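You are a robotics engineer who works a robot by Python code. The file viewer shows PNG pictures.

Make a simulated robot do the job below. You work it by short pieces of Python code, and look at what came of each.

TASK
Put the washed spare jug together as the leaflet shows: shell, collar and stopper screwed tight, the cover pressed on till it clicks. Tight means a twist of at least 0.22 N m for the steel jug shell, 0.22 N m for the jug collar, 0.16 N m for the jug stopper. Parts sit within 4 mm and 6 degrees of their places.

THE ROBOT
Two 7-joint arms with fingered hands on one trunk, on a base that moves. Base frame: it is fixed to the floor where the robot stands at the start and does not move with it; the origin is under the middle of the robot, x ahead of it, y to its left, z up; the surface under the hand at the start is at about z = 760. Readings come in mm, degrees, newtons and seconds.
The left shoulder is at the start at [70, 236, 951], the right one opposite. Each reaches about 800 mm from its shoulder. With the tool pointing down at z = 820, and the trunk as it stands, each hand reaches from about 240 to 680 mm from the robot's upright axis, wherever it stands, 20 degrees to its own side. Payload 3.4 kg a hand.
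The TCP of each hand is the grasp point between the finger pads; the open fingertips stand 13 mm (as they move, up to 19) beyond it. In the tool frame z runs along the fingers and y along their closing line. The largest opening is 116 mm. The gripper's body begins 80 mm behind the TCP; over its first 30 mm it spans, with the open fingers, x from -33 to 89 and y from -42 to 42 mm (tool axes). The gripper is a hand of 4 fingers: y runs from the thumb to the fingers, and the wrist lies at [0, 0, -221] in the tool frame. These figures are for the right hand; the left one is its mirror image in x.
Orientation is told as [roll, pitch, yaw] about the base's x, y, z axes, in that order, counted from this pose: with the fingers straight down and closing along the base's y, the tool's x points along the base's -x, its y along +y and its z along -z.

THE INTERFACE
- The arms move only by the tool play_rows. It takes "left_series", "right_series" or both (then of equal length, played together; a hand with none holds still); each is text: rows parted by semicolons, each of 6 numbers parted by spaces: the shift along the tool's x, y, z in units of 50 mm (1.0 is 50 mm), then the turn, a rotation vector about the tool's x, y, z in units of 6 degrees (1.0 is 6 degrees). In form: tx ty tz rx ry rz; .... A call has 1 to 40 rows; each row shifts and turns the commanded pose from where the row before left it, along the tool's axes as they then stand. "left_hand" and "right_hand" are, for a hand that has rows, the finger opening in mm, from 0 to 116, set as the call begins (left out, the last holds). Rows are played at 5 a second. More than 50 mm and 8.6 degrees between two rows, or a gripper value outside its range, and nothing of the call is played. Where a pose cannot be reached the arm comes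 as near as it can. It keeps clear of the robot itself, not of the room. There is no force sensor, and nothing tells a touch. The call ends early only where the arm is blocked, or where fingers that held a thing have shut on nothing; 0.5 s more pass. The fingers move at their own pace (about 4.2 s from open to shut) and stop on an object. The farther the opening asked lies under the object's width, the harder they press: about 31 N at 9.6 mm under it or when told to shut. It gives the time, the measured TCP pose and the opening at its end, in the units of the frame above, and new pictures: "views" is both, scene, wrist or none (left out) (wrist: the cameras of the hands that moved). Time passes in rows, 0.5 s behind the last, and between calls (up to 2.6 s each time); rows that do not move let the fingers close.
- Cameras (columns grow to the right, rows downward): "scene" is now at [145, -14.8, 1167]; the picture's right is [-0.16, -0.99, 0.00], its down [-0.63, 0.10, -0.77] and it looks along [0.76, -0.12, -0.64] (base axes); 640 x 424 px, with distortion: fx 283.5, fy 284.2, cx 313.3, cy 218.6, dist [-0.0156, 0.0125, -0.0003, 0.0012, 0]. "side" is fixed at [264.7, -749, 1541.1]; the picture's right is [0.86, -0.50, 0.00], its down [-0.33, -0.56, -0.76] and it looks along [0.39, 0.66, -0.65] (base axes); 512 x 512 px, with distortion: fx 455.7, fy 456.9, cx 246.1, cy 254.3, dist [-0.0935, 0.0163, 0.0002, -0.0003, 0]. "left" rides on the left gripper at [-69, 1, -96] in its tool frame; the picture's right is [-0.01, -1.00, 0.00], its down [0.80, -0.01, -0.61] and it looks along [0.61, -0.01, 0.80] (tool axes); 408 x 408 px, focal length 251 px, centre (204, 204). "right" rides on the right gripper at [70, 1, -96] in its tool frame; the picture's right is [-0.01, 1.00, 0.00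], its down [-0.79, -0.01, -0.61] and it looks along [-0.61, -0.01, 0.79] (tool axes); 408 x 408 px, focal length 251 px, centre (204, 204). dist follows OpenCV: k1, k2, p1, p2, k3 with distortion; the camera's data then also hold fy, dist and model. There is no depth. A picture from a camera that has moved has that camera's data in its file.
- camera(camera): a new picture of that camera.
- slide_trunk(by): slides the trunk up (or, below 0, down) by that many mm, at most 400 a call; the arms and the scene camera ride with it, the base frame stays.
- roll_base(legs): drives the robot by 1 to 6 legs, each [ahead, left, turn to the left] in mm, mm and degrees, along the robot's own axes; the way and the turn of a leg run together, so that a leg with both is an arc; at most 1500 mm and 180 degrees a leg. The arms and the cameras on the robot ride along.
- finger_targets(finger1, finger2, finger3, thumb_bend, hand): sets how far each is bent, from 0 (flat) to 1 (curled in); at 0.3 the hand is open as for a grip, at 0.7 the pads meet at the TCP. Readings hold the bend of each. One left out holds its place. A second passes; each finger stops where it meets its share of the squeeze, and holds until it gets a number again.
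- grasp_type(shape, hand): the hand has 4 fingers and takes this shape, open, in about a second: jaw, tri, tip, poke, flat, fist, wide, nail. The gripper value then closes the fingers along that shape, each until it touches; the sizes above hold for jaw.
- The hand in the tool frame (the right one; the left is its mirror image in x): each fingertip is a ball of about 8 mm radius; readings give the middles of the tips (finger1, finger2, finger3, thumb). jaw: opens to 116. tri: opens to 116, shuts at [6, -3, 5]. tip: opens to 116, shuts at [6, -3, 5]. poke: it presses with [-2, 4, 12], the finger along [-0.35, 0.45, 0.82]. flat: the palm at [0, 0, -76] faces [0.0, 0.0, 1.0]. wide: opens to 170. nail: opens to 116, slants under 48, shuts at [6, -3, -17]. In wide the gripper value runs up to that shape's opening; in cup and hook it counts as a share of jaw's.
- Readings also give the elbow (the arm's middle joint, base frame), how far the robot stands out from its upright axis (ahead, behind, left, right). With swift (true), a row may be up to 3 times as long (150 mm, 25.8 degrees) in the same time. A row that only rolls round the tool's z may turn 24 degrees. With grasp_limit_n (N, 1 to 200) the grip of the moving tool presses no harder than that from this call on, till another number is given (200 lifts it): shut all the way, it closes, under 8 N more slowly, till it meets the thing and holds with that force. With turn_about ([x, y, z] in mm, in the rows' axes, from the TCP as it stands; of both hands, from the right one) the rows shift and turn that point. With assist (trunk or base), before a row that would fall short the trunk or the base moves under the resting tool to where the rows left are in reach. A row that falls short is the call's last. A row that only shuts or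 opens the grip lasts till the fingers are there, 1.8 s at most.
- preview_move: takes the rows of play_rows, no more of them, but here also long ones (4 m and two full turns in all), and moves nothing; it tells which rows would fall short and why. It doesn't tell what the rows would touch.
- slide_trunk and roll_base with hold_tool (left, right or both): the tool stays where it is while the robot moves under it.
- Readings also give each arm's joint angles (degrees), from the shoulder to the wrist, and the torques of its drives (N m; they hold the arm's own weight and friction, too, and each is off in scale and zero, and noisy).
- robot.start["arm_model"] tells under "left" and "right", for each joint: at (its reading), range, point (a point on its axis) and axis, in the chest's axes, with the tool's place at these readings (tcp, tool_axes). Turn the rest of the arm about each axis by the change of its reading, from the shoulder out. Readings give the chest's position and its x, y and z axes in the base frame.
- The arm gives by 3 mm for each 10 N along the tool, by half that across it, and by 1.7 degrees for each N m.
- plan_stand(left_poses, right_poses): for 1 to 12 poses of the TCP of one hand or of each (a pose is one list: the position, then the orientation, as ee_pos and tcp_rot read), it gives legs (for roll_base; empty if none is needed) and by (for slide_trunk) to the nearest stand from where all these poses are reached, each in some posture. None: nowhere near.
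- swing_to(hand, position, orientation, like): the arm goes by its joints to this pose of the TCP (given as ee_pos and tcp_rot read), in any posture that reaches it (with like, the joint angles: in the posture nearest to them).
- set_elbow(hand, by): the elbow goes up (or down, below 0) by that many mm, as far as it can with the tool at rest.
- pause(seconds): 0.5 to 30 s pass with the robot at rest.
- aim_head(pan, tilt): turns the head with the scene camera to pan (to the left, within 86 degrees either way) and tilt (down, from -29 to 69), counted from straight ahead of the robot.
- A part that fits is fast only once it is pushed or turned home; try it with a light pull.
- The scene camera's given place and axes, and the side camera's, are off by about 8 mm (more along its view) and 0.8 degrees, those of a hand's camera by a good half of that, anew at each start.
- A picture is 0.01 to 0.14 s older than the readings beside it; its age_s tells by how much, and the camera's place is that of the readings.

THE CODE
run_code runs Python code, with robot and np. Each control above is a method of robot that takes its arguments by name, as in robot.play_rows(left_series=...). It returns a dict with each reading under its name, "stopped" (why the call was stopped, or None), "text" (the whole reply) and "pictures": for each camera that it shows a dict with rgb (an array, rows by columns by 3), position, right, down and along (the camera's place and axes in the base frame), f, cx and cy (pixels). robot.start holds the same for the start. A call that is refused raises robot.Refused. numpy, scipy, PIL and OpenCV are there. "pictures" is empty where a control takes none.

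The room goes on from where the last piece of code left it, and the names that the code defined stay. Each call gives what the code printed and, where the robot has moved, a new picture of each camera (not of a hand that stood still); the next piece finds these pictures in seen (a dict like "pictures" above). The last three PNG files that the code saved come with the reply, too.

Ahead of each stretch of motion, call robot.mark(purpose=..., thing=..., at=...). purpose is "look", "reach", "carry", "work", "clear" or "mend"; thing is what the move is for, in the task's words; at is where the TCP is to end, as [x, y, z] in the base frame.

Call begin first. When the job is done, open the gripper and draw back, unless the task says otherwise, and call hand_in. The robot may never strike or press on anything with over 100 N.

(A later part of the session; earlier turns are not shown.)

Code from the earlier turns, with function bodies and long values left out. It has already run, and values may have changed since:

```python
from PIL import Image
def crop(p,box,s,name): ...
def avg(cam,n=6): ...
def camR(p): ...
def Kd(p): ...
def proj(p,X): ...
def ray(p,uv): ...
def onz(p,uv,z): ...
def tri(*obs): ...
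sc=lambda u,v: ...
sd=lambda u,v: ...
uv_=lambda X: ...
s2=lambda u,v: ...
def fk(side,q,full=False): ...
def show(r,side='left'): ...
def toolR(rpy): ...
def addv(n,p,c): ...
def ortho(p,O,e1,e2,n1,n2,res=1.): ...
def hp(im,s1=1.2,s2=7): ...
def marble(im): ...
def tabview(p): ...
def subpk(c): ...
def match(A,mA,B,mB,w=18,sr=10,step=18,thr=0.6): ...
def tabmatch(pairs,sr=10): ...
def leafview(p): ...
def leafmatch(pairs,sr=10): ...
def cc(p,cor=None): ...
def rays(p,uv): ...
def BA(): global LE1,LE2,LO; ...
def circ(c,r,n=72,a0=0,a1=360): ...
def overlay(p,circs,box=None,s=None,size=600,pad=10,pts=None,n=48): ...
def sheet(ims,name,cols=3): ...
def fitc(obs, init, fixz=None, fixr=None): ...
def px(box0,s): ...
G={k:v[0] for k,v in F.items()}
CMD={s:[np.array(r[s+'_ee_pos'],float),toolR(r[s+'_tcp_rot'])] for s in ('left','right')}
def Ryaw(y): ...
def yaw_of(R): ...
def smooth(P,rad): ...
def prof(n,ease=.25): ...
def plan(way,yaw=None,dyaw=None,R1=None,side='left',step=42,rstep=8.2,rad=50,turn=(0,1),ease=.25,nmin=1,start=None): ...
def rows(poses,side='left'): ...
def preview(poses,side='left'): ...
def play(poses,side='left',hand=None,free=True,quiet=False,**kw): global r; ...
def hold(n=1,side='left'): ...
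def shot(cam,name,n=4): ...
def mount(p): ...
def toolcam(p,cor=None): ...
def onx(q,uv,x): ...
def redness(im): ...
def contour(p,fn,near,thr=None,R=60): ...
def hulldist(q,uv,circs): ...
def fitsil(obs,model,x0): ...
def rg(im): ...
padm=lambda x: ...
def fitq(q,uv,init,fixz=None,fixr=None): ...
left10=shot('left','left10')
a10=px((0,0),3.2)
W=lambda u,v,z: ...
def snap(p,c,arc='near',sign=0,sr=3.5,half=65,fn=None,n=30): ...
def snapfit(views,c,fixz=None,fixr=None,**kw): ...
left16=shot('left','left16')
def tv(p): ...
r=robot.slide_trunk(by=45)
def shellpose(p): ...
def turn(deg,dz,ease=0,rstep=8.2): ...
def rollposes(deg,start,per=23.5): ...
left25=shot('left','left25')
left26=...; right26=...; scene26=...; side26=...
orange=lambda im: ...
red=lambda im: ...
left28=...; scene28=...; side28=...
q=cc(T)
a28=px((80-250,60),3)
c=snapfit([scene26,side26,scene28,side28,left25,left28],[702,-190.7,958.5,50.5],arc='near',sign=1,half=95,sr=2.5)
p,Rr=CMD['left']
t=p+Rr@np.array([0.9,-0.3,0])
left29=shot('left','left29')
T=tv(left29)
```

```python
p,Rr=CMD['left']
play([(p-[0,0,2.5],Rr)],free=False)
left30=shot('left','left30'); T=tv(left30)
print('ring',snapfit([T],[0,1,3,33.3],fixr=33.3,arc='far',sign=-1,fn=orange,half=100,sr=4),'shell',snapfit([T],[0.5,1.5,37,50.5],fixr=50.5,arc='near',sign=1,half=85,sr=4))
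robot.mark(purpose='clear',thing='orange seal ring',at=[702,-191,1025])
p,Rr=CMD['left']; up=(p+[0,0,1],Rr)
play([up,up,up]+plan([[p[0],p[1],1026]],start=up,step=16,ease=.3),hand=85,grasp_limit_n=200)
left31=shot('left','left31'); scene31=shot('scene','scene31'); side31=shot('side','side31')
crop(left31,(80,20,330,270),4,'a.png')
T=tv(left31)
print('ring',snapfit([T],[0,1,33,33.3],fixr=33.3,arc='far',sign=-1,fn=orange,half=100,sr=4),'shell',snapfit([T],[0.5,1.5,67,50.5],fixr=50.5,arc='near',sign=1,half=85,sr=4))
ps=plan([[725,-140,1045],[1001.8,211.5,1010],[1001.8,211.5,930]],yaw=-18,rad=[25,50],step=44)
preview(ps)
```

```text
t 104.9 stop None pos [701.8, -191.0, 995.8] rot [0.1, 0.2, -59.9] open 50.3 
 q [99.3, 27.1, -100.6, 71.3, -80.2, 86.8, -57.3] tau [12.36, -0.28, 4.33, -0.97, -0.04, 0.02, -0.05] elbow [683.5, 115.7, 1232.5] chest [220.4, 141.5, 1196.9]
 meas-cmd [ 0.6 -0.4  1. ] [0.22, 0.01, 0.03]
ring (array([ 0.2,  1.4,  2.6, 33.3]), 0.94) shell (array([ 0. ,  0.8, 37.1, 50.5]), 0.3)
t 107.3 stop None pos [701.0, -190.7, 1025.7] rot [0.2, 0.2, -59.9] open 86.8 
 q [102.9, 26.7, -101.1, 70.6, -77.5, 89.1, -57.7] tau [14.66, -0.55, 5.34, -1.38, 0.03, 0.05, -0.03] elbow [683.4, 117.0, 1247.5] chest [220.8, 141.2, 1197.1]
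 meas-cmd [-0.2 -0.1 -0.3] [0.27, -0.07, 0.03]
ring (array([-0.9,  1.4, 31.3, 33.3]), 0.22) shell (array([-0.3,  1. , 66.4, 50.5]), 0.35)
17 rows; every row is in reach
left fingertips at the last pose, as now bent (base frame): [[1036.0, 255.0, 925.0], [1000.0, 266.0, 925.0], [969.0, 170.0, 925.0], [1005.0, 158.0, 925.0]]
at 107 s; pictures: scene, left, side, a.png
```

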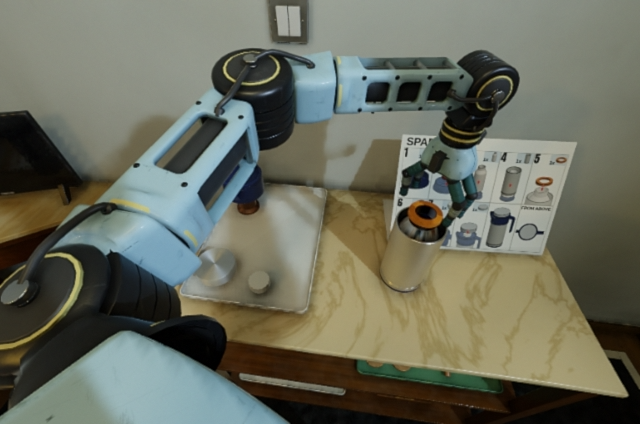

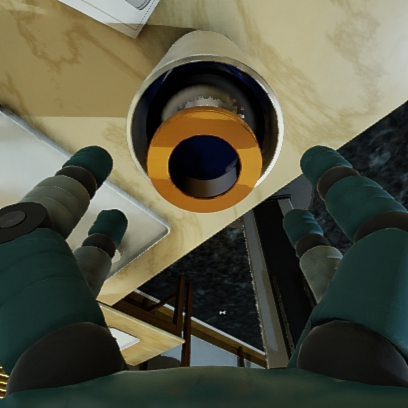

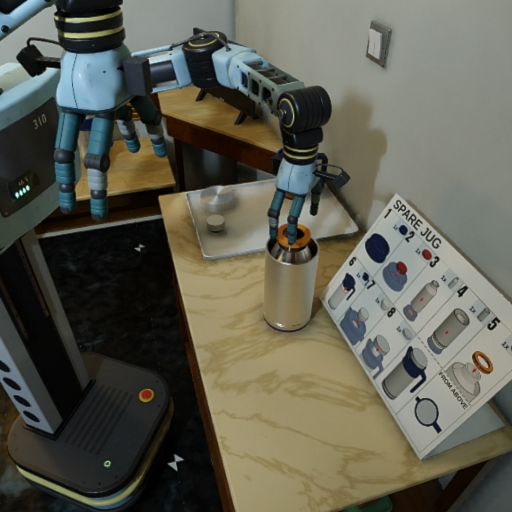

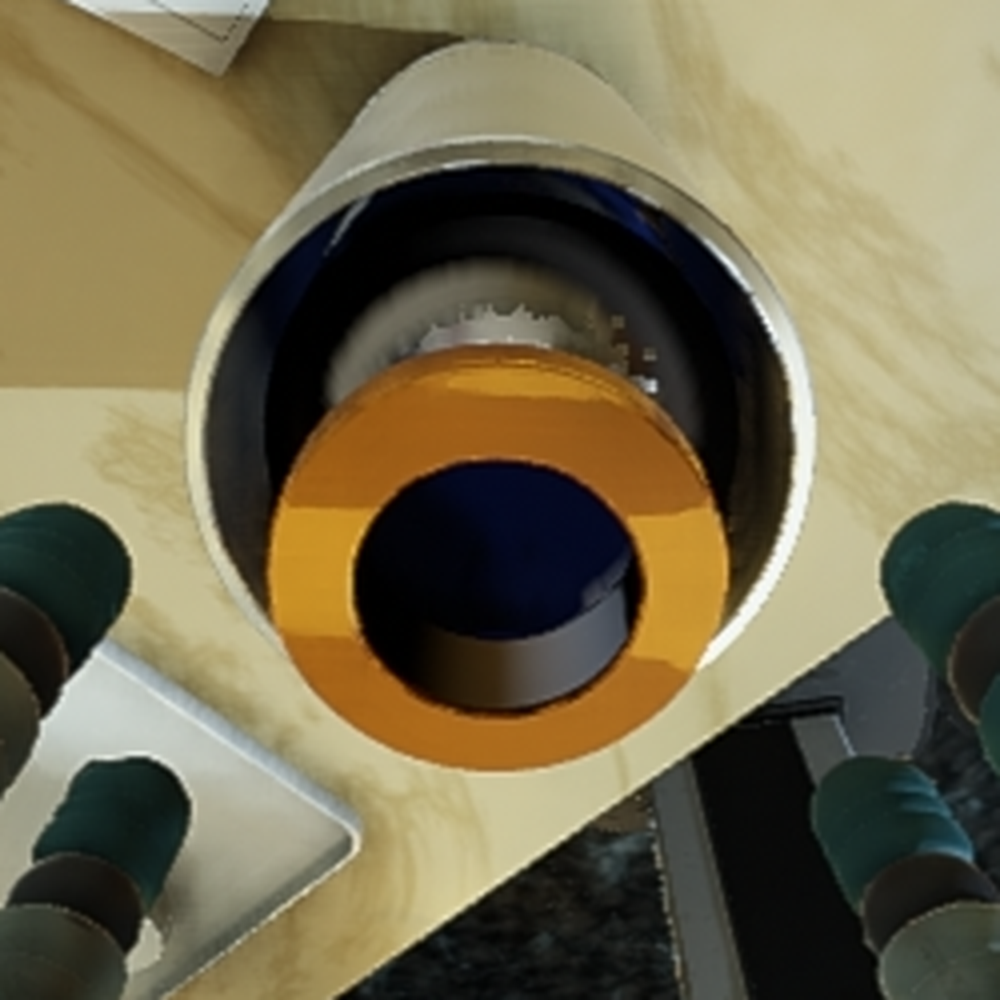

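```python
robot.mark(purpose='reach',thing='jug collar',at=[1002,211.5,884])
ps=plan([[725,-140,1045],[1001.8,211.5,1010],[1001.8,211.5,930]],dyaw=222,rad=[25,50],step=44,turn=(0,.97),rstep=8.5,ease=.12)
pv=robot.preview_move(left_series=rows(ps))['text']; print(len(ps),pv)
if 'every row' in pv:
    play(ps,hand=138); print(r['left_fingertips'])
    left32=shot('left','left32'); scene32=shot('scene','scene32'); side32=shot('side','side32'); right32=shot('right','right32')
    crop(left32,(0,0,408,408),3.2,'b.png')
    C=[[702.5,-190.5,994,33.3],[702.5,-190.5,959,53.9]]
    sheet([overlay(p,C,size=600,n=16) for p in (scene32,side32)],'a.png')
```

```text
30 every row is in reach
left fingertips at the last pose, as now bent (base frame): [[969.0, 169.0, 926.0], [1005.0, 157.0, 926.0], [1036.0, 254.0, 926.0], [1000.0, 266.0, 926.0]]
t 114.4 stop None pos [1003.1, 211.0, 929.9] rot [-0.2, 0.1, 162.2] open 138.1 
 q [95.6, 68.2, -111.8, 43.6, -76.5, 79.9, 95.4] tau [9.58, -1.01, 3.98, -1.07, -0.06, 0.05, 0.02] elbow [711.7, 305.0, 1199.3] chest [223.3, 141.2, 1197.1]
 meas-cmd [ 1.3 -0.5 -0.1] [0.16, -0.16, 0.12]
[[-18.6, 76.6, -1.4], [18.4, 77.3, -2.0], [19.1, -77.2, -1.9], [-18.7, -76.6, -2.3]]
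at 114 s; pictures: scene, left, side, b.png, a.png
```

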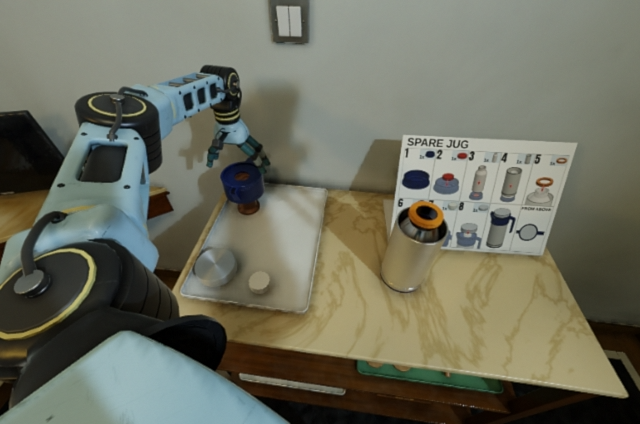

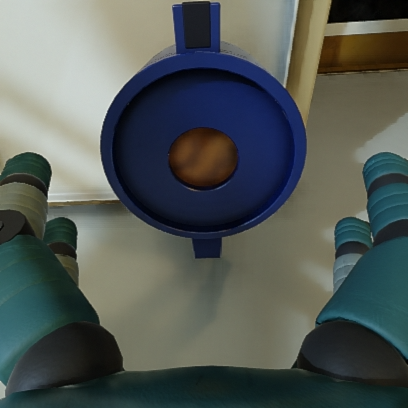

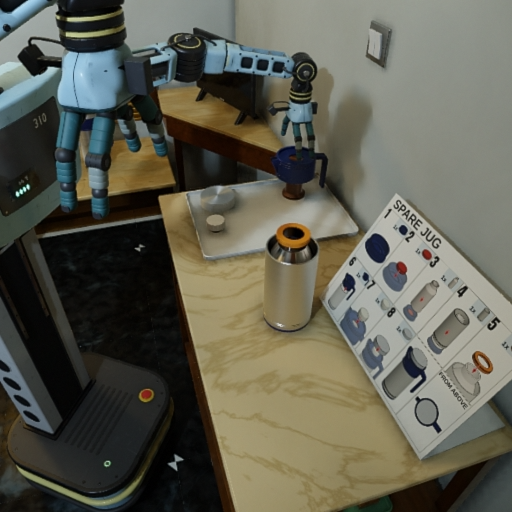

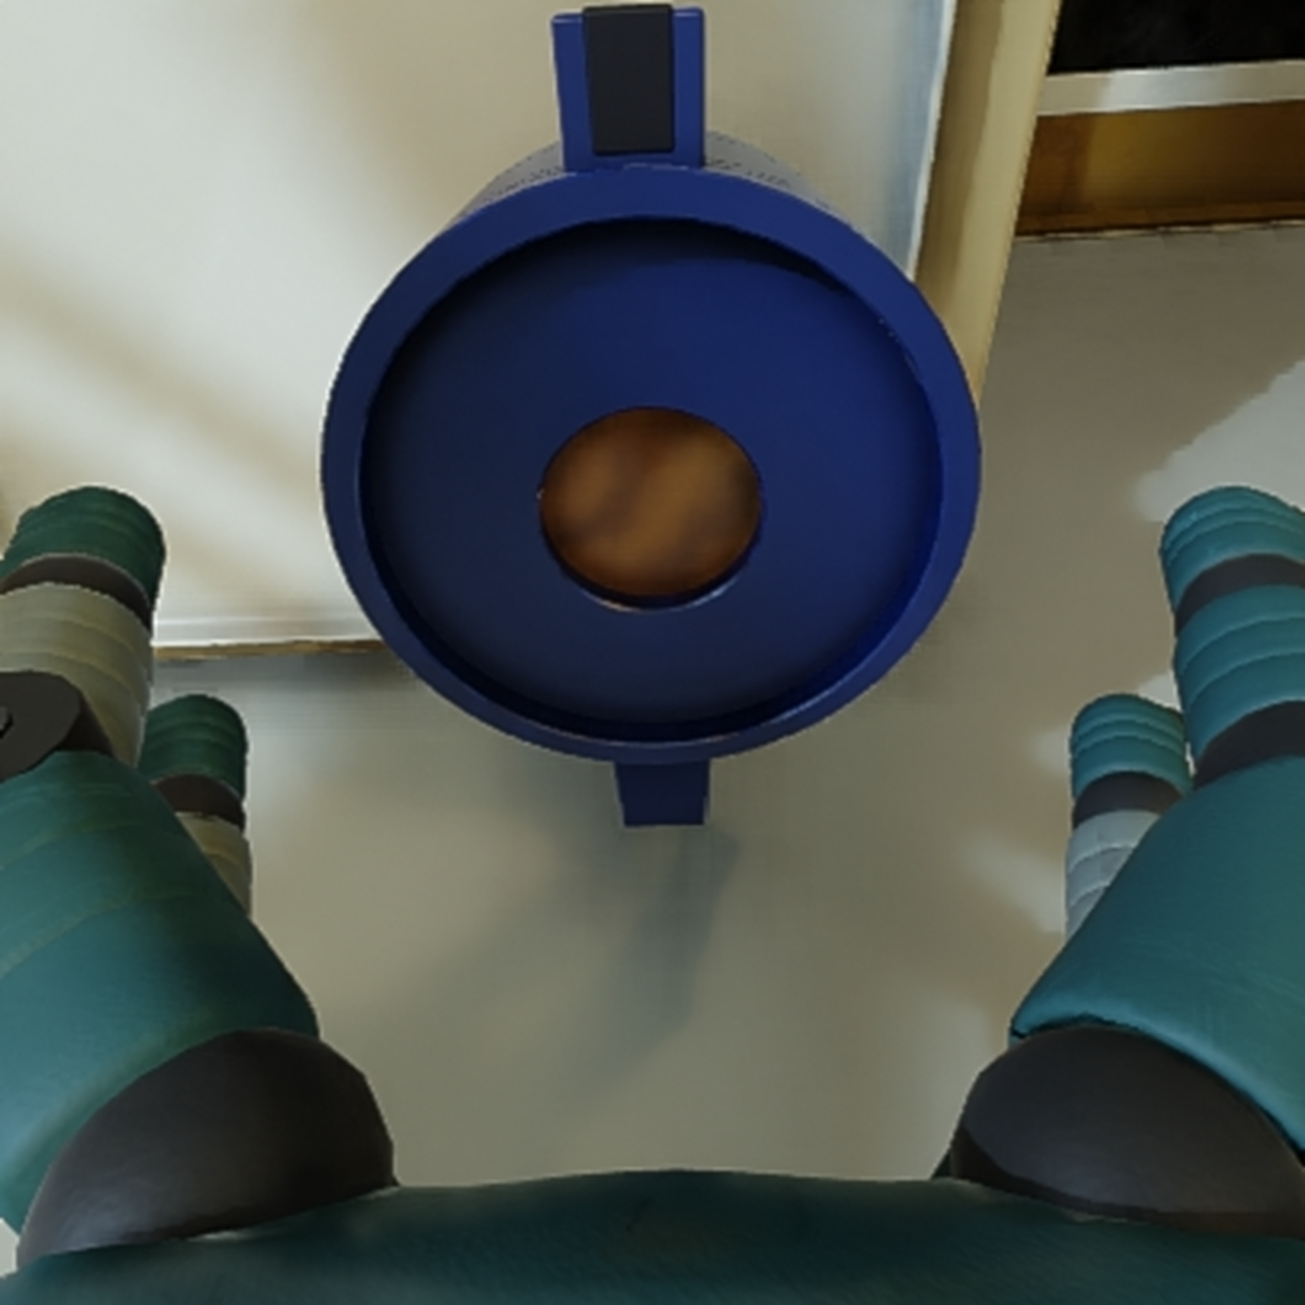

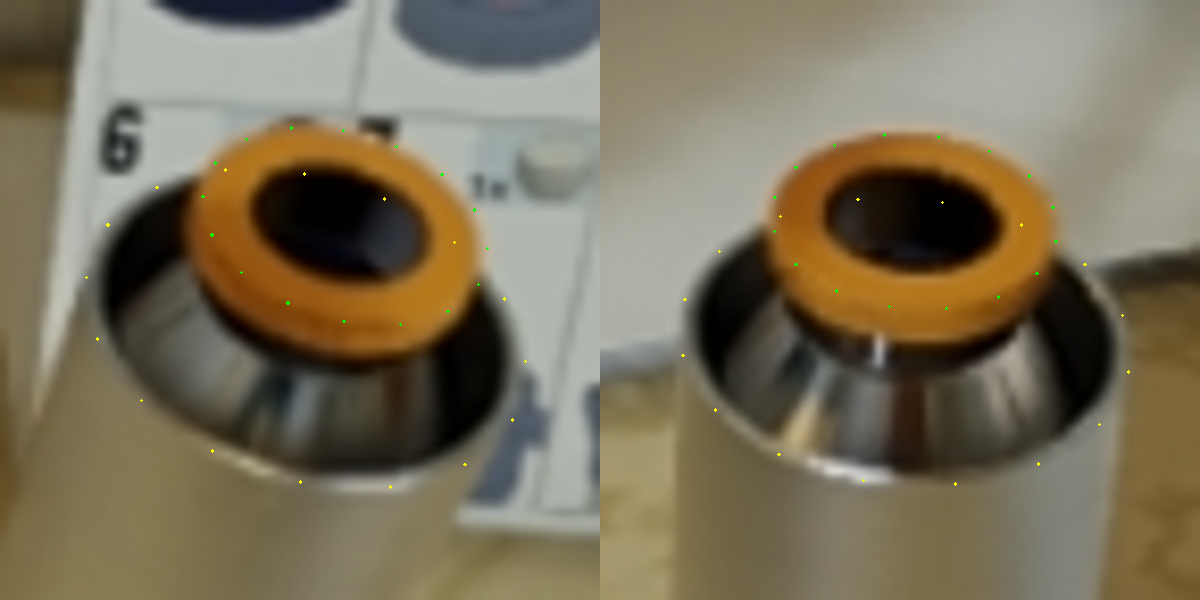

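```python
T=tv(left32); q=cc(T)
for z in (30,31.5,33): print(snapfit([T],[0,1.5,z,58.3],fixz=z,arc='far',sign=1,fn=red,half=125,sr=4,n=60))
c,e=snapfit([left32,left10,left16,side32,scene32],G['collar'],arc='far',sign=1,fn=red,half=85,sr=2.5,n=50);print(c,e)
print('bottom',snapfit([left10,left16,side32,scene32,left26],[c[0],c[1],838,58.3],arc='near',sign=1,fn=red,half=55,sr=5,n=50))
print('hole',fitq(q,a10(538,500,764,500,652,406,650,609),[0,1.5,40,21],fixz=39.5))
sheet([overlay(p,[c,[c[0],c[1],838,58.3]],size=500,n=24) for p in (scene32,side32,left10,left16,left26,left32)],'a.png')
```

```text
(array([-1.9,  1.9, 30. , 57.6]), 0.71)
(array([-1.1,  1.9, 31.5, 58.3]), 0.7)
(array([-0.2,  1.9, 33. , 59. ]), 0.71)
[1004.2  211.2  896.1   59.4] 0.89
bottom (array([1003. ,  212.5,  833.1,   57.3]), 1.34)
hole (array([-1.3,  2. , 39.5, 21.4]), 0.02)
at 114 s; pictures: a.png
```

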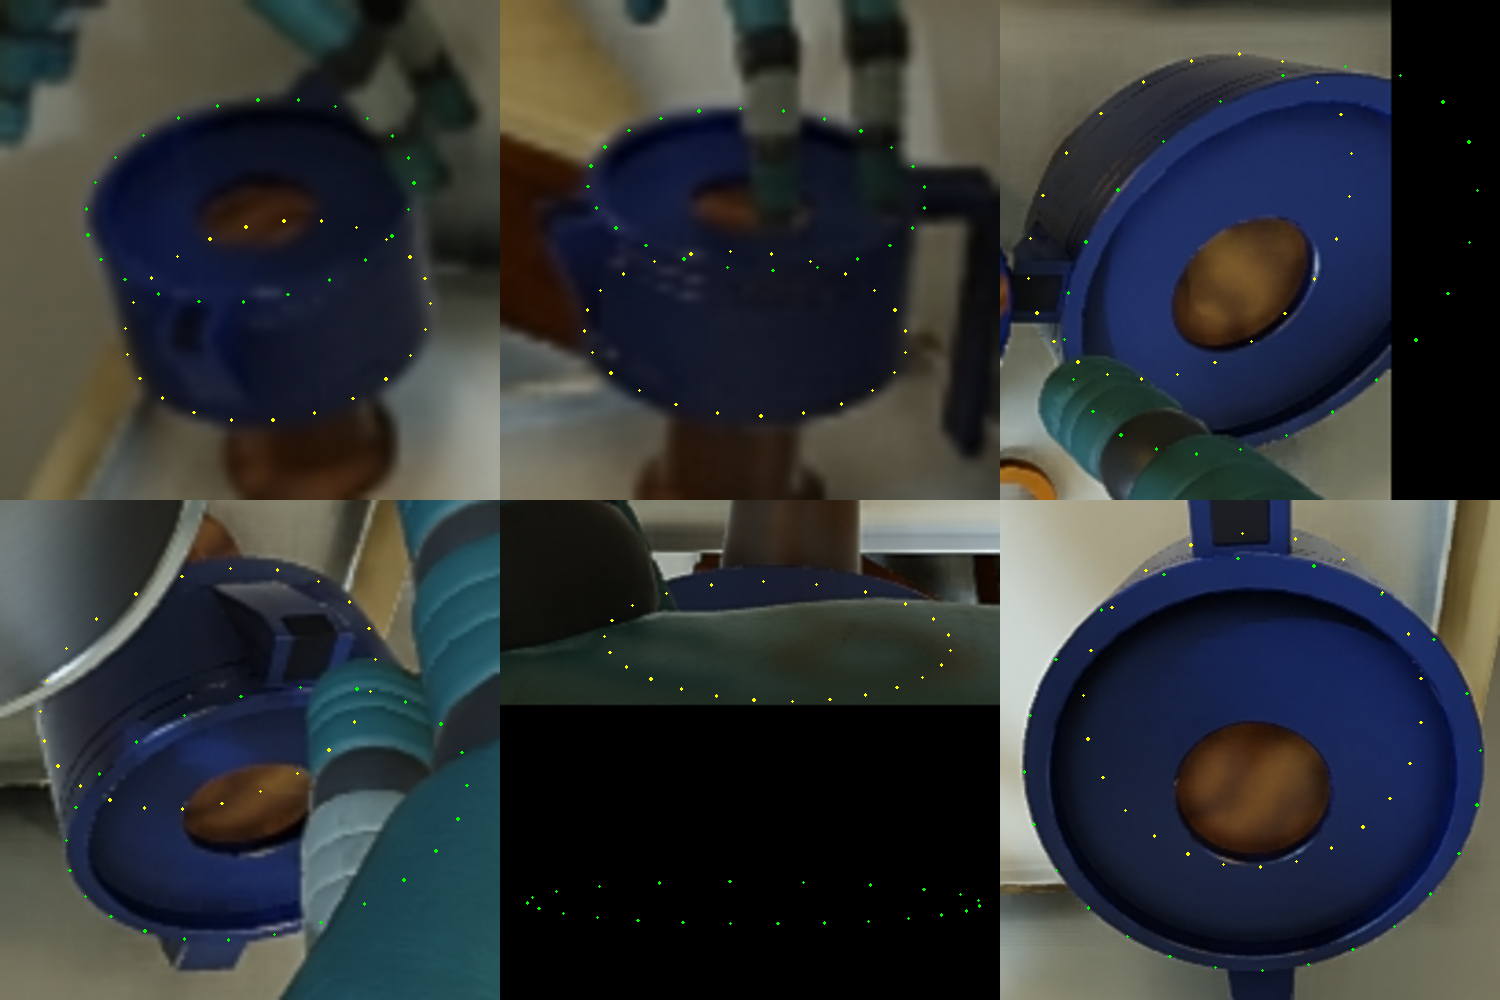

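```python
p,Rr=CMD['left']; t=p+Rr@np.array([-0.7,1.9,0])
play(plan([t-[0,0,12],t-[0,0,43.5]],step=16,rad=8),hand=134)
left33=shot('left','left33')
play(hold(2),hand=0,free=False); print(r['left_fingertips'],r['left_bend'])
left34=shot('left','left34'); COLZ=CMD['left'][0][2]
def colpose(p): return snapfit([tv(p)],[0,0,-11,58.5],fixr=58.5,arc='far',sign=1,fn=red,half=55,sr=5,n=60),snapfit([tv(p)],[0,0,-11,52.5],fixr=52.5,arc='near',sign=1,fn=lambda im:im[...,2].astype(np.float32),half=110,sr=5,n=60)
print(colpose(left33),colpose(left34),sep='\n')
robot.mark(purpose='carry',thing='jug collar',at=[702.5,-190.5,1000])
p=CMD['left'][0]
play(plan([p+[0,0,70]],step=20,ease=.35)); print(r['left_fingertips'])
left35=shot('left','left35'); print(colpose(left35))
sheet([Image.fromarray(p['rgb']).resize((500,500),Image.BICUBIC) for p in (left33,left34,left35)],'a.png')
```

```text
t 115.8 stop None pos [1000.6, 210.4, 887.0] rot [0.0, 0.0, 162.0] open 134.7 
 q [88.1, 65.8, -111.2, 40.4, -72.6, 74.5, 93.9] tau [9.25, 0.3, 3.72, -1.44, -0.01, 0.08, 0.02] elbow [714.0, 297.4, 1183.5] chest [222.9, 141.2, 1197.0]
 meas-cmd [-0.4  0.7  0.5] [-0.0, 0.0, -0.12]
t 117.3 stop None pos [1000.5, 210.5, 890.0] rot [0.0, 0.1, 162.0] open 112.2 
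 q [88.3, 65.7, -111.2, 40.2, -72.7, 74.8, 93.8] tau [6.86, 0.53, 2.1, -0.36, 0.2, 0.14, -0.01] elbow [713.1, 294.3, 1185.9] chest [222.6, 142.9, 1197.8]
 meas-cmd [-0.4  0.5  3.3] [-0.03, -0.1, -0.08]
[[-19.2, 62.8, 5.6], [19.6, 63.2, 4.9], [19.4, -62.8, 6.2], [-19.3, -62.1, 6.1]] [0.32, 0.32, 0.32, 0.31]
((array([  0.3,   0.8, -11.6,  58.5]), 3.64), (array([  0.8,   0.7, -10.6,  52.5]), 0.29))
((array([ 0.9,  0.7, -8.4, 58.5]), 2.66), (array([ 0.7,  0.7, -7.9, 52.5]), 0.35))
t 118.8 stop None pos [1001.5, 211.2, 957.4] rot [0.0, 0.0, 162.0] open 111.8 
 q [99.0, 69.2, -109.8, 45.2, -79.7, 84.1, 96.4] tau [10.07, -2.47, 4.37, -1.09, -0.02, 0.08, -0.04] elbow [709.8, 310.6, 1208.1] chest [223.9, 142.8, 1196.4]
 meas-cmd [0.6 1.2 0.7] [-0.0, 0.0, -0.08]
[[-19.2, 62.8, 5.6], [19.6, 63.2, 4.9], [18.8, -61.3, 4.9], [-18.7, -60.9, 5.9]]
((array([ 1.3,  0.9, -7.9, 58.5]), 0.21), (array([ 0.6,  0.9, -7.6, 52.5]), 0.38))
at 119 s; pictures: scene, left, side, a.png
```

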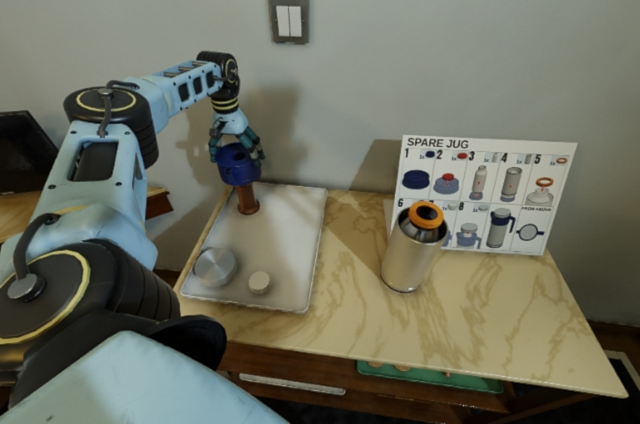

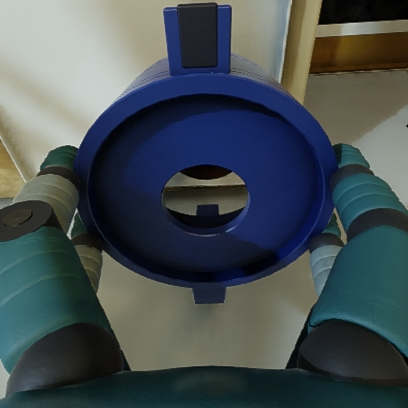

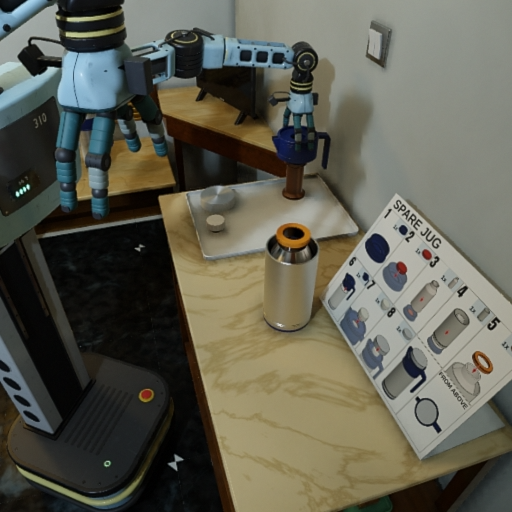

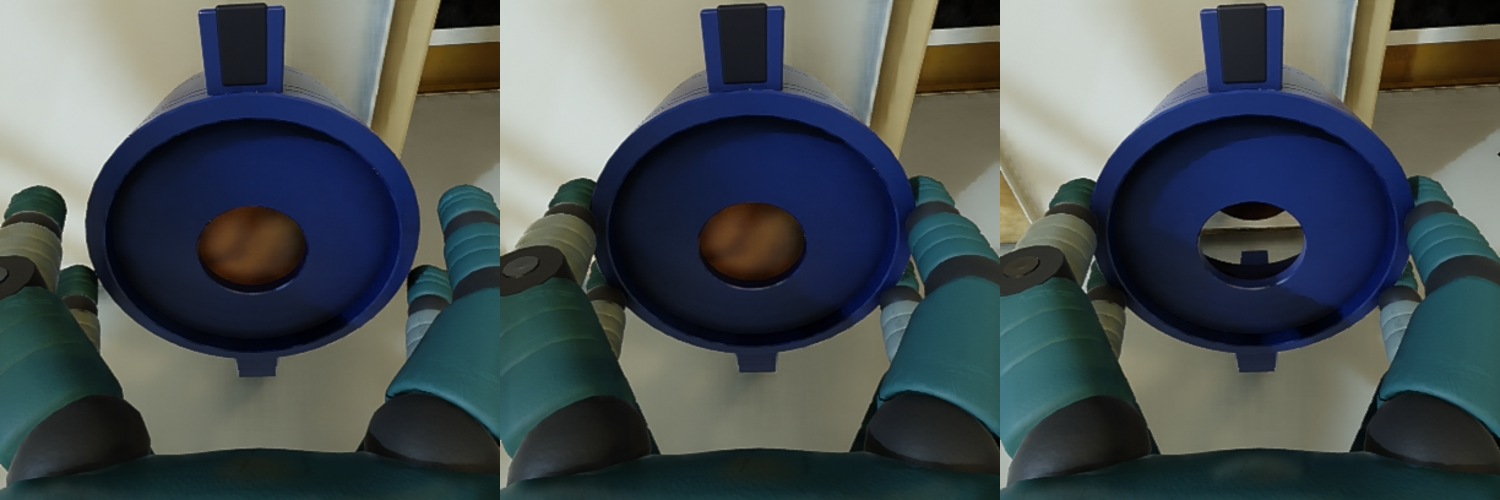

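```python
p=CMD['left'][0]; tx,ty=701.9,-189.4
ps=plan([[p[0]-5,p[1]-7,1000],[790,-70,1074],[tx,ty,1074],[tx,ty,1023]],rad=[35,60,20],step=34,ease=.3)
pv=robot.preview_move(left_series=rows(ps))['text']; print(len(ps),pv)
if 'every row' in pv:
    play(ps); print(r['left_fingertips'])
    left36=shot('left','left36'); scene36=shot('scene','scene36',6); side36=shot('side','side36',6); right36=shot('right','right36',6)
    print(colpose(left36))
    t=CMD['left'][0]; C=[[702.4,-190.4,959,53.9],[702.4,-190.4,t[2]-56.5,58.5],[702.4,-190.4,t[2]+7.7,58.5]]
    sheet([overlay(p,C,size=700,n=24) for p in (scene36,side36,right36,left36)],'a.png',2)
    vs=(scene36,side36,right36,left36)
    print(snapfit(vs,C[1],sign=1,half=55,fn=red))
```

```text
23 every row is in reach
left fingertips at the last pose, as now bent (base frame): [[665.0, -244.0, 1018.0], [701.0, -255.0, 1018.0], [739.0, -136.0, 1018.0], [703.0, -126.0, 1017.0]]
t 124.9 stop None pos [702.2, -189.6, 1024.1] rot [-0.1, 0.0, 162.0] open 111.8 
 q [105.8, 26.4, -106.3, 71.2, -73.8, 86.2, 163.8] tau [14.49, 0.14, 6.01, -1.68, 0.02, 0.0, 0.02] elbow [681.6, 112.2, 1257.3] chest [222.1, 140.9, 1196.7]
 meas-cmd [ 0.3 -0.2  1.1] [0.1, -0.03, -0.05]
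[[-19.2, 62.8, 5.6], [19.6, 63.2, 4.9], [18.8, -61.3, 4.9], [-18.7, -60.9, 5.9]]
((array([ 1.7,  1. , -7.6, 58.5]), 1.44), (array([ 0.7,  1. , -7.6, 52.5]), 0.39))
(array([ 704. , -190.8,  966.9,   60. ]), 0.67)
at 125 s; pictures: scene, left, side, a.png
```

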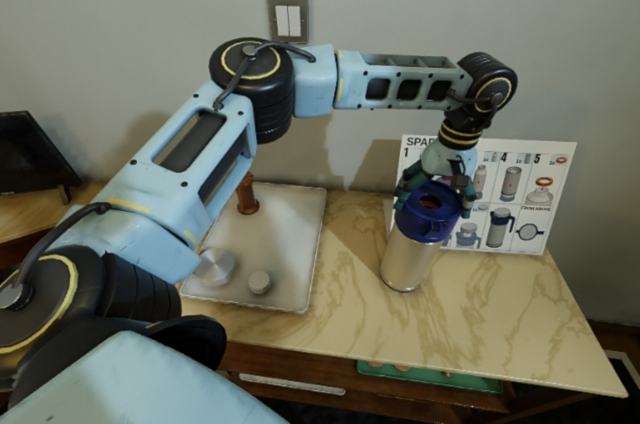

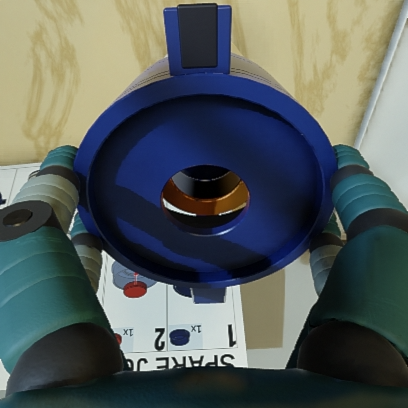

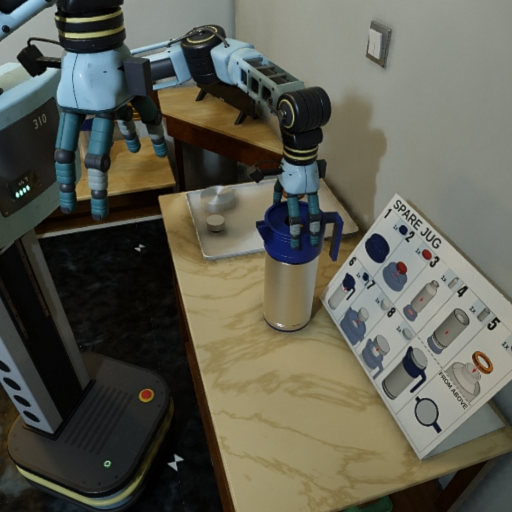

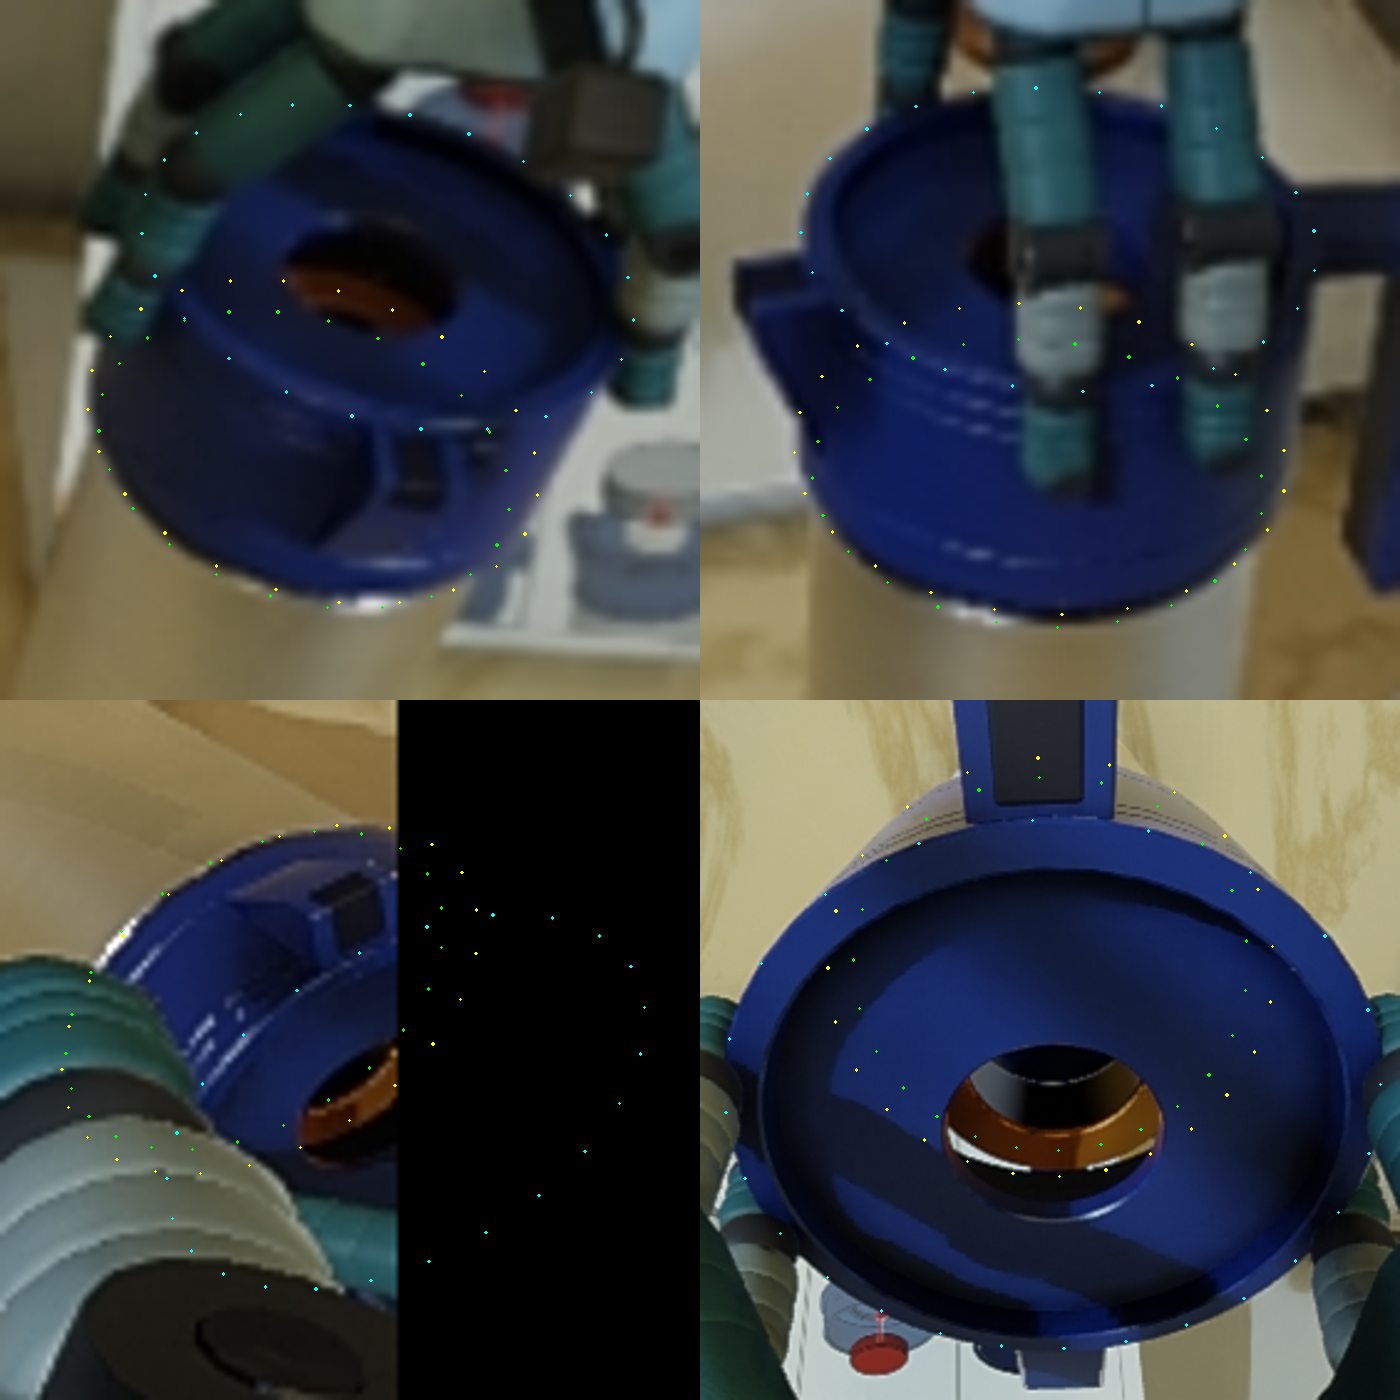

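```python
p=CMD['left'][0]; t=p+[-.3,.1,0]
play(plan([[t[0],t[1],1010.5]],step=6),free=False)
if r['left_ee_pos'][2]<1013:
    play(plan([[t[0],t[1],1001.5]],step=5),free=False)
print(r['left_fingertips'])
left37=shot('left','left37'); print(colpose(left37))
```

```text
t 126.2 stop None pos [701.7, -189.8, 1010.8] rot [-0.1, 0.0, 162.0] open 111.8 
 q [104.7, 26.6, -106.8, 71.8, -74.5, 84.7, 164.1] tau [14.3, 0.26, 5.75, -1.11, 0.01, -0.02, 0.04] elbow [679.8, 118.4, 1254.9] chest [222.1, 140.9, 1196.7]
 meas-cmd [-0.  -0.4  0.3] [0.1, -0.03, -0.03]
t 127.2 stop None pos [701.8, -189.2, 1006.2] rot [0.0, 0.1, 162.0] open 111.8 
 q [104.2, 26.4, -106.8, 71.5, -74.7, 84.3, 164.0] tau [8.79, 0.02, 2.59, -0.21, 0.09, -0.1, -0.04] elbow [682.8, 116.5, 1252.7] chest [222.5, 142.3, 1196.0]
 meas-cmd [0.1 0.2 4.7] [-0.03, -0.1, -0.03]
[[-19.2, 62.8, 5.6], [19.6, 63.2, 4.9], [18.8, -61.3, 4.9], [-18.7, -60.9, 5.9]]
((array([ 1.5,  1. , -7.9, 58.5]), 2.47), (array([ 0.7,  1. , -7.7, 52.5]), 0.38))
at 127 s; pictures: scene, left, side
```

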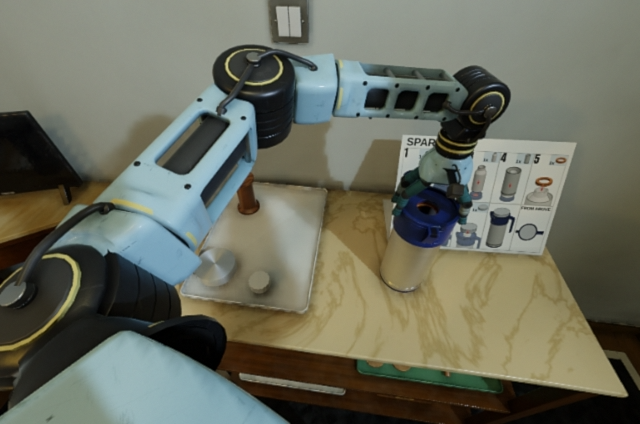

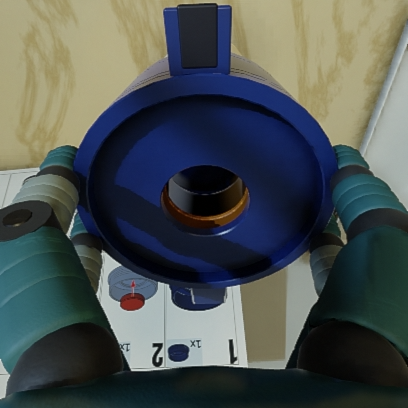

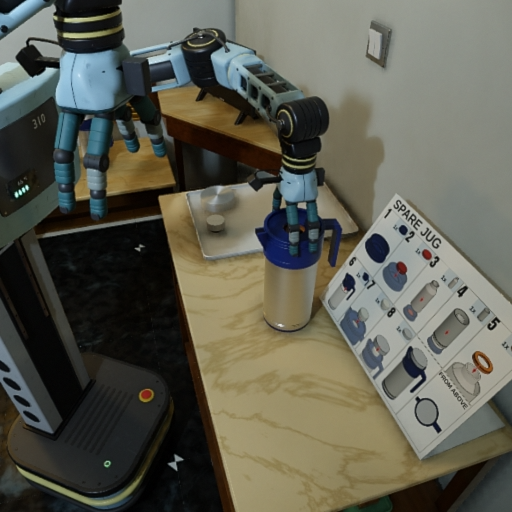

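```python
robot.mark(purpose='work',thing='jug collar',at=[702,-190,1000])
def turn(deg,dz,ease=0,rstep=8.3,off=(0,0)):
    p,Rr=CMD['left']; o=np.r_[off,0]
    ps=plan([p+[0,0,dz-1e-4]],dyaw=-deg,ease=ease,rstep=rstep)
    ps=[(a+Rr@o-b@o,b) for a,b in ps]
    play(ps,free=False,quiet=True)
    e=(r['left_tcp_rot'][2]-yaw_of(CMD['left'][1])+180)%360-180
    print('pos',r['left_ee_pos'],'cmdz %.1f'%CMD['left'][0][2],'rot',r['left_tcp_rot'],'lag %.1f'%e,'j7',r['left_joint angles'][6],'tau',r['left_joint torques'],'open',r['left_opening'])
    return r['left_joint torques'][6]
TS=[]
for deg,dz in ((240,-4),(90,-1)):
    tq=turn(deg,dz,off=(.7,1.)); TS.append((shot('left','tmp',1),shot('side','tmp',3)))
    if abs(tq)>.3: break
C=[[702.3,-189.9,764,54.6]]
sheet([Image.fromarray(p['rgb']).resize((500,500),Image.BICUBIC) for p in [left37]+[a for a,b in TS]]+[overlay(p,C,size=500,n=12) for p in [side36]+[b for a,b in TS]],'a.png',len(TS)+1)
print(colpose(TS[-1][0]))
```

```text
pos [701.4, -192.2, 1004.1] cmdz 997.5 rot [0.1, -0.3, -77.9] lag 0.1 j7 -75.2 tau [7.92, -1.6, 2.49, 0.28, 0.19, -0.43, -0.08] open 111.7
pos [700.4, -190.0, 1003.0] cmdz 996.5 rot [-0.1, 0.2, -167.9] lag 0.1 j7 -164.8 tau [7.98, -0.44, 2.25, 0.55, 0.23, -0.19, -0.09] open 111.6
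((array([ 1.9,  1.1, -7.7, 58.5]), 1.49), (array([ 0.7,  1.1, -7.7, 52.5]), 0.35))
at 137 s; pictures: scene, left, side, a.png
```

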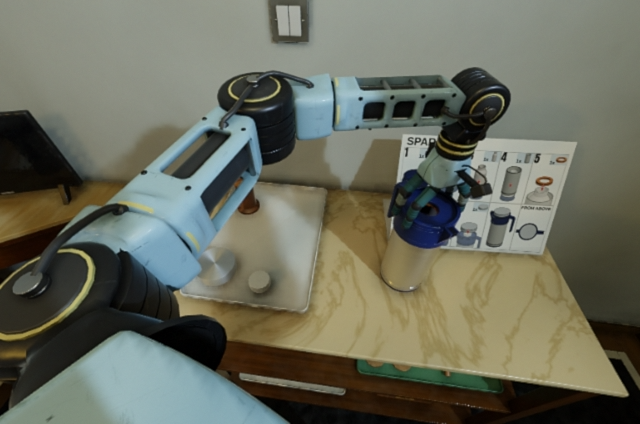

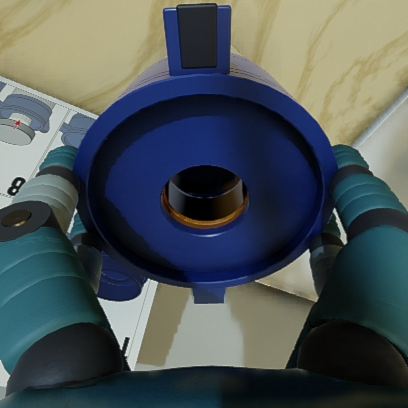

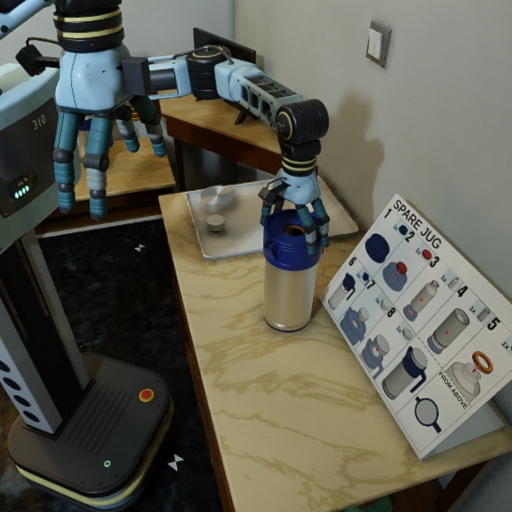

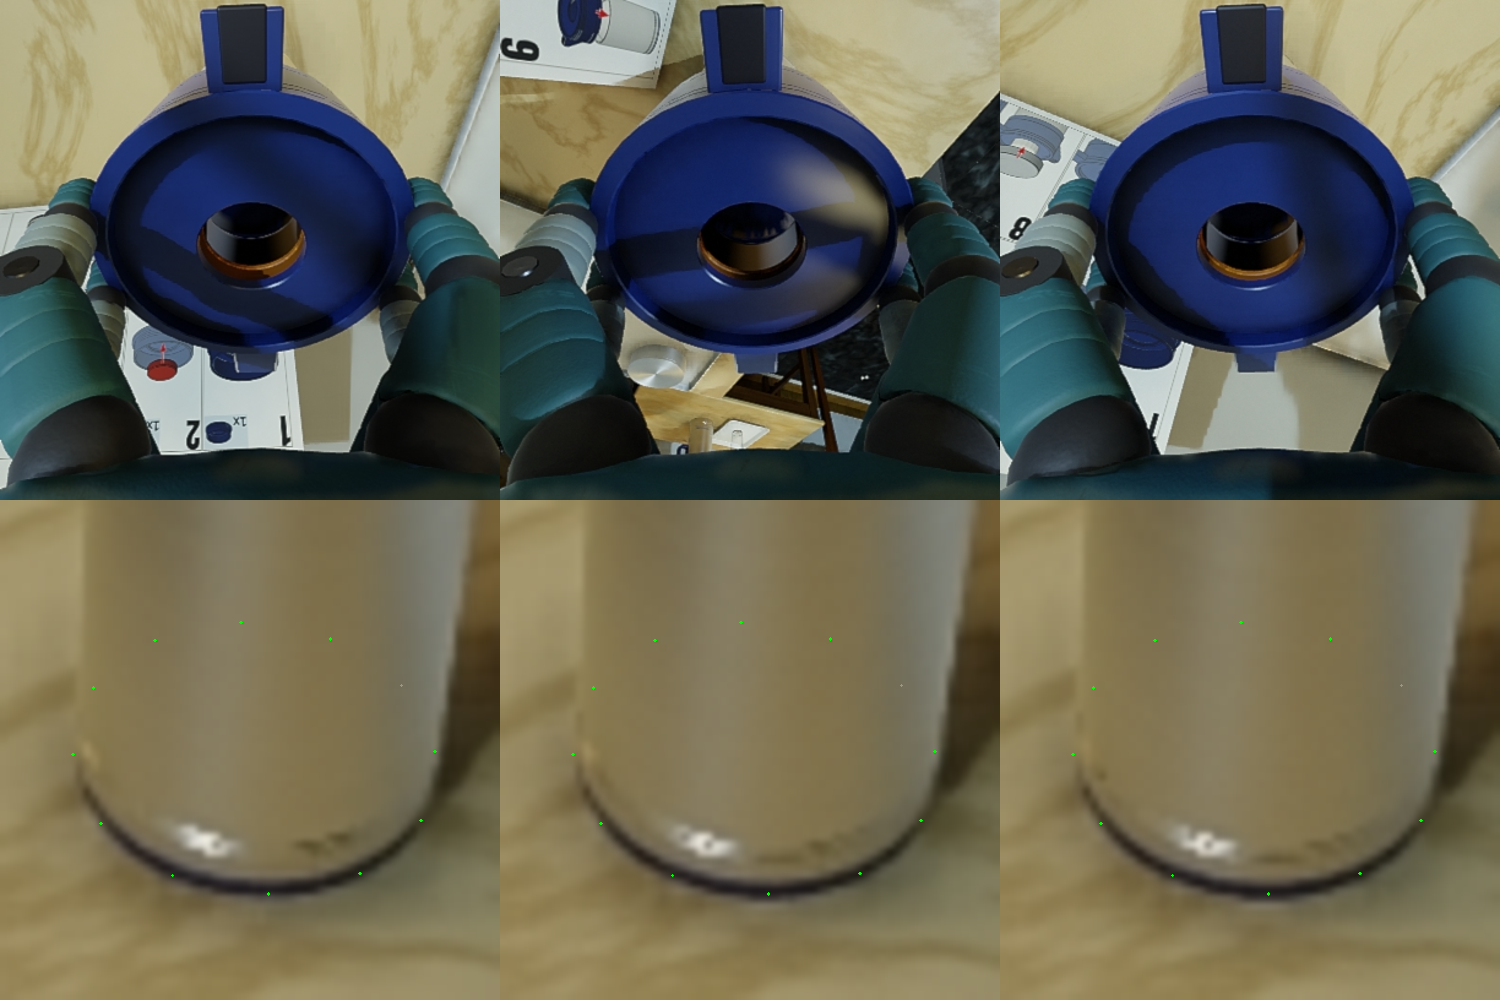

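```python
p,Rr=CMD['left']; cen=p+Rr@np.array([.7,1.,0]); print(cen)
a=(np.r_[p[:2],1002.5],Rr); b=(np.r_[cen[:2],1012],Rr); up=(np.r_[cen[:2],1026.],Rr)
ro=rollposes(325,up); R2=ro[-1][1]; c2=cen-R2@np.array([.3,.6,0])
ps=[a,a,a,b,up,up]+ro+[ro[-1],(np.r_[c2[:2],1014],R2),(np.r_[c2[:2],1004],R2),(np.r_[c2[:2],999.5],R2)]
play(ps,hand=134)
left38=shot('left','left38'); print(colpose(left38))
play(hold(2),hand=0,free=False); print(r['left_fingertips'])
left39=shot('left','left39'); print(colpose(left39))
```

```text
[ 702.1 -190.5  996.5]
t 141.8 stop None pos [701.3, -190.2, 1000.5] rot [-0.2, 0.1, 156.8] open 136.6 
 q [105.8, 25.6, -110.5, 71.7, -72.4, 82.2, 158.5] tau [13.66, 0.49, 5.26, -1.19, -0.07, -0.08, -0.01] elbow [682.6, 114.5, 1259.1] chest [222.1, 140.0, 1194.4]
 meas-cmd [-0.7 -0.3  1. ] [0.14, -0.17, -0.23]
((array([-38.6,   5.6, -34.1,  58.5]), 6.1), (array([  0.7,   0.6, -11. ,  52.5]), 0.36))
t 143.9 stop None pos [701.0, -189.9, 1004.0] rot [-0.1, 0.0, 156.8] open 110.9 
 q [106.0, 25.6, -110.4, 71.4, -72.3, 82.4, 158.3] tau [10.85, -0.43, 3.63, -0.55, 0.07, -0.19, -0.03] elbow [679.4, 114.8, 1257.3] chest [221.5, 140.1, 1197.3]
 meas-cmd [-0.8  0.1  4.1] [0.04, 0.02, -0.15]
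[[-19.1, 61.9, 4.7], [18.5, 64.5, 4.7], [18.9, -62.6, 5.2], [-20.0, -61.4, 4.5]]
((array([ 2.1,  0.8, -7.6, 58.5]), 1.89), (array([ 0.5,  1. , -7.9, 52.5]), 0.67))
at 144 s; pictures: scene, left, side
```

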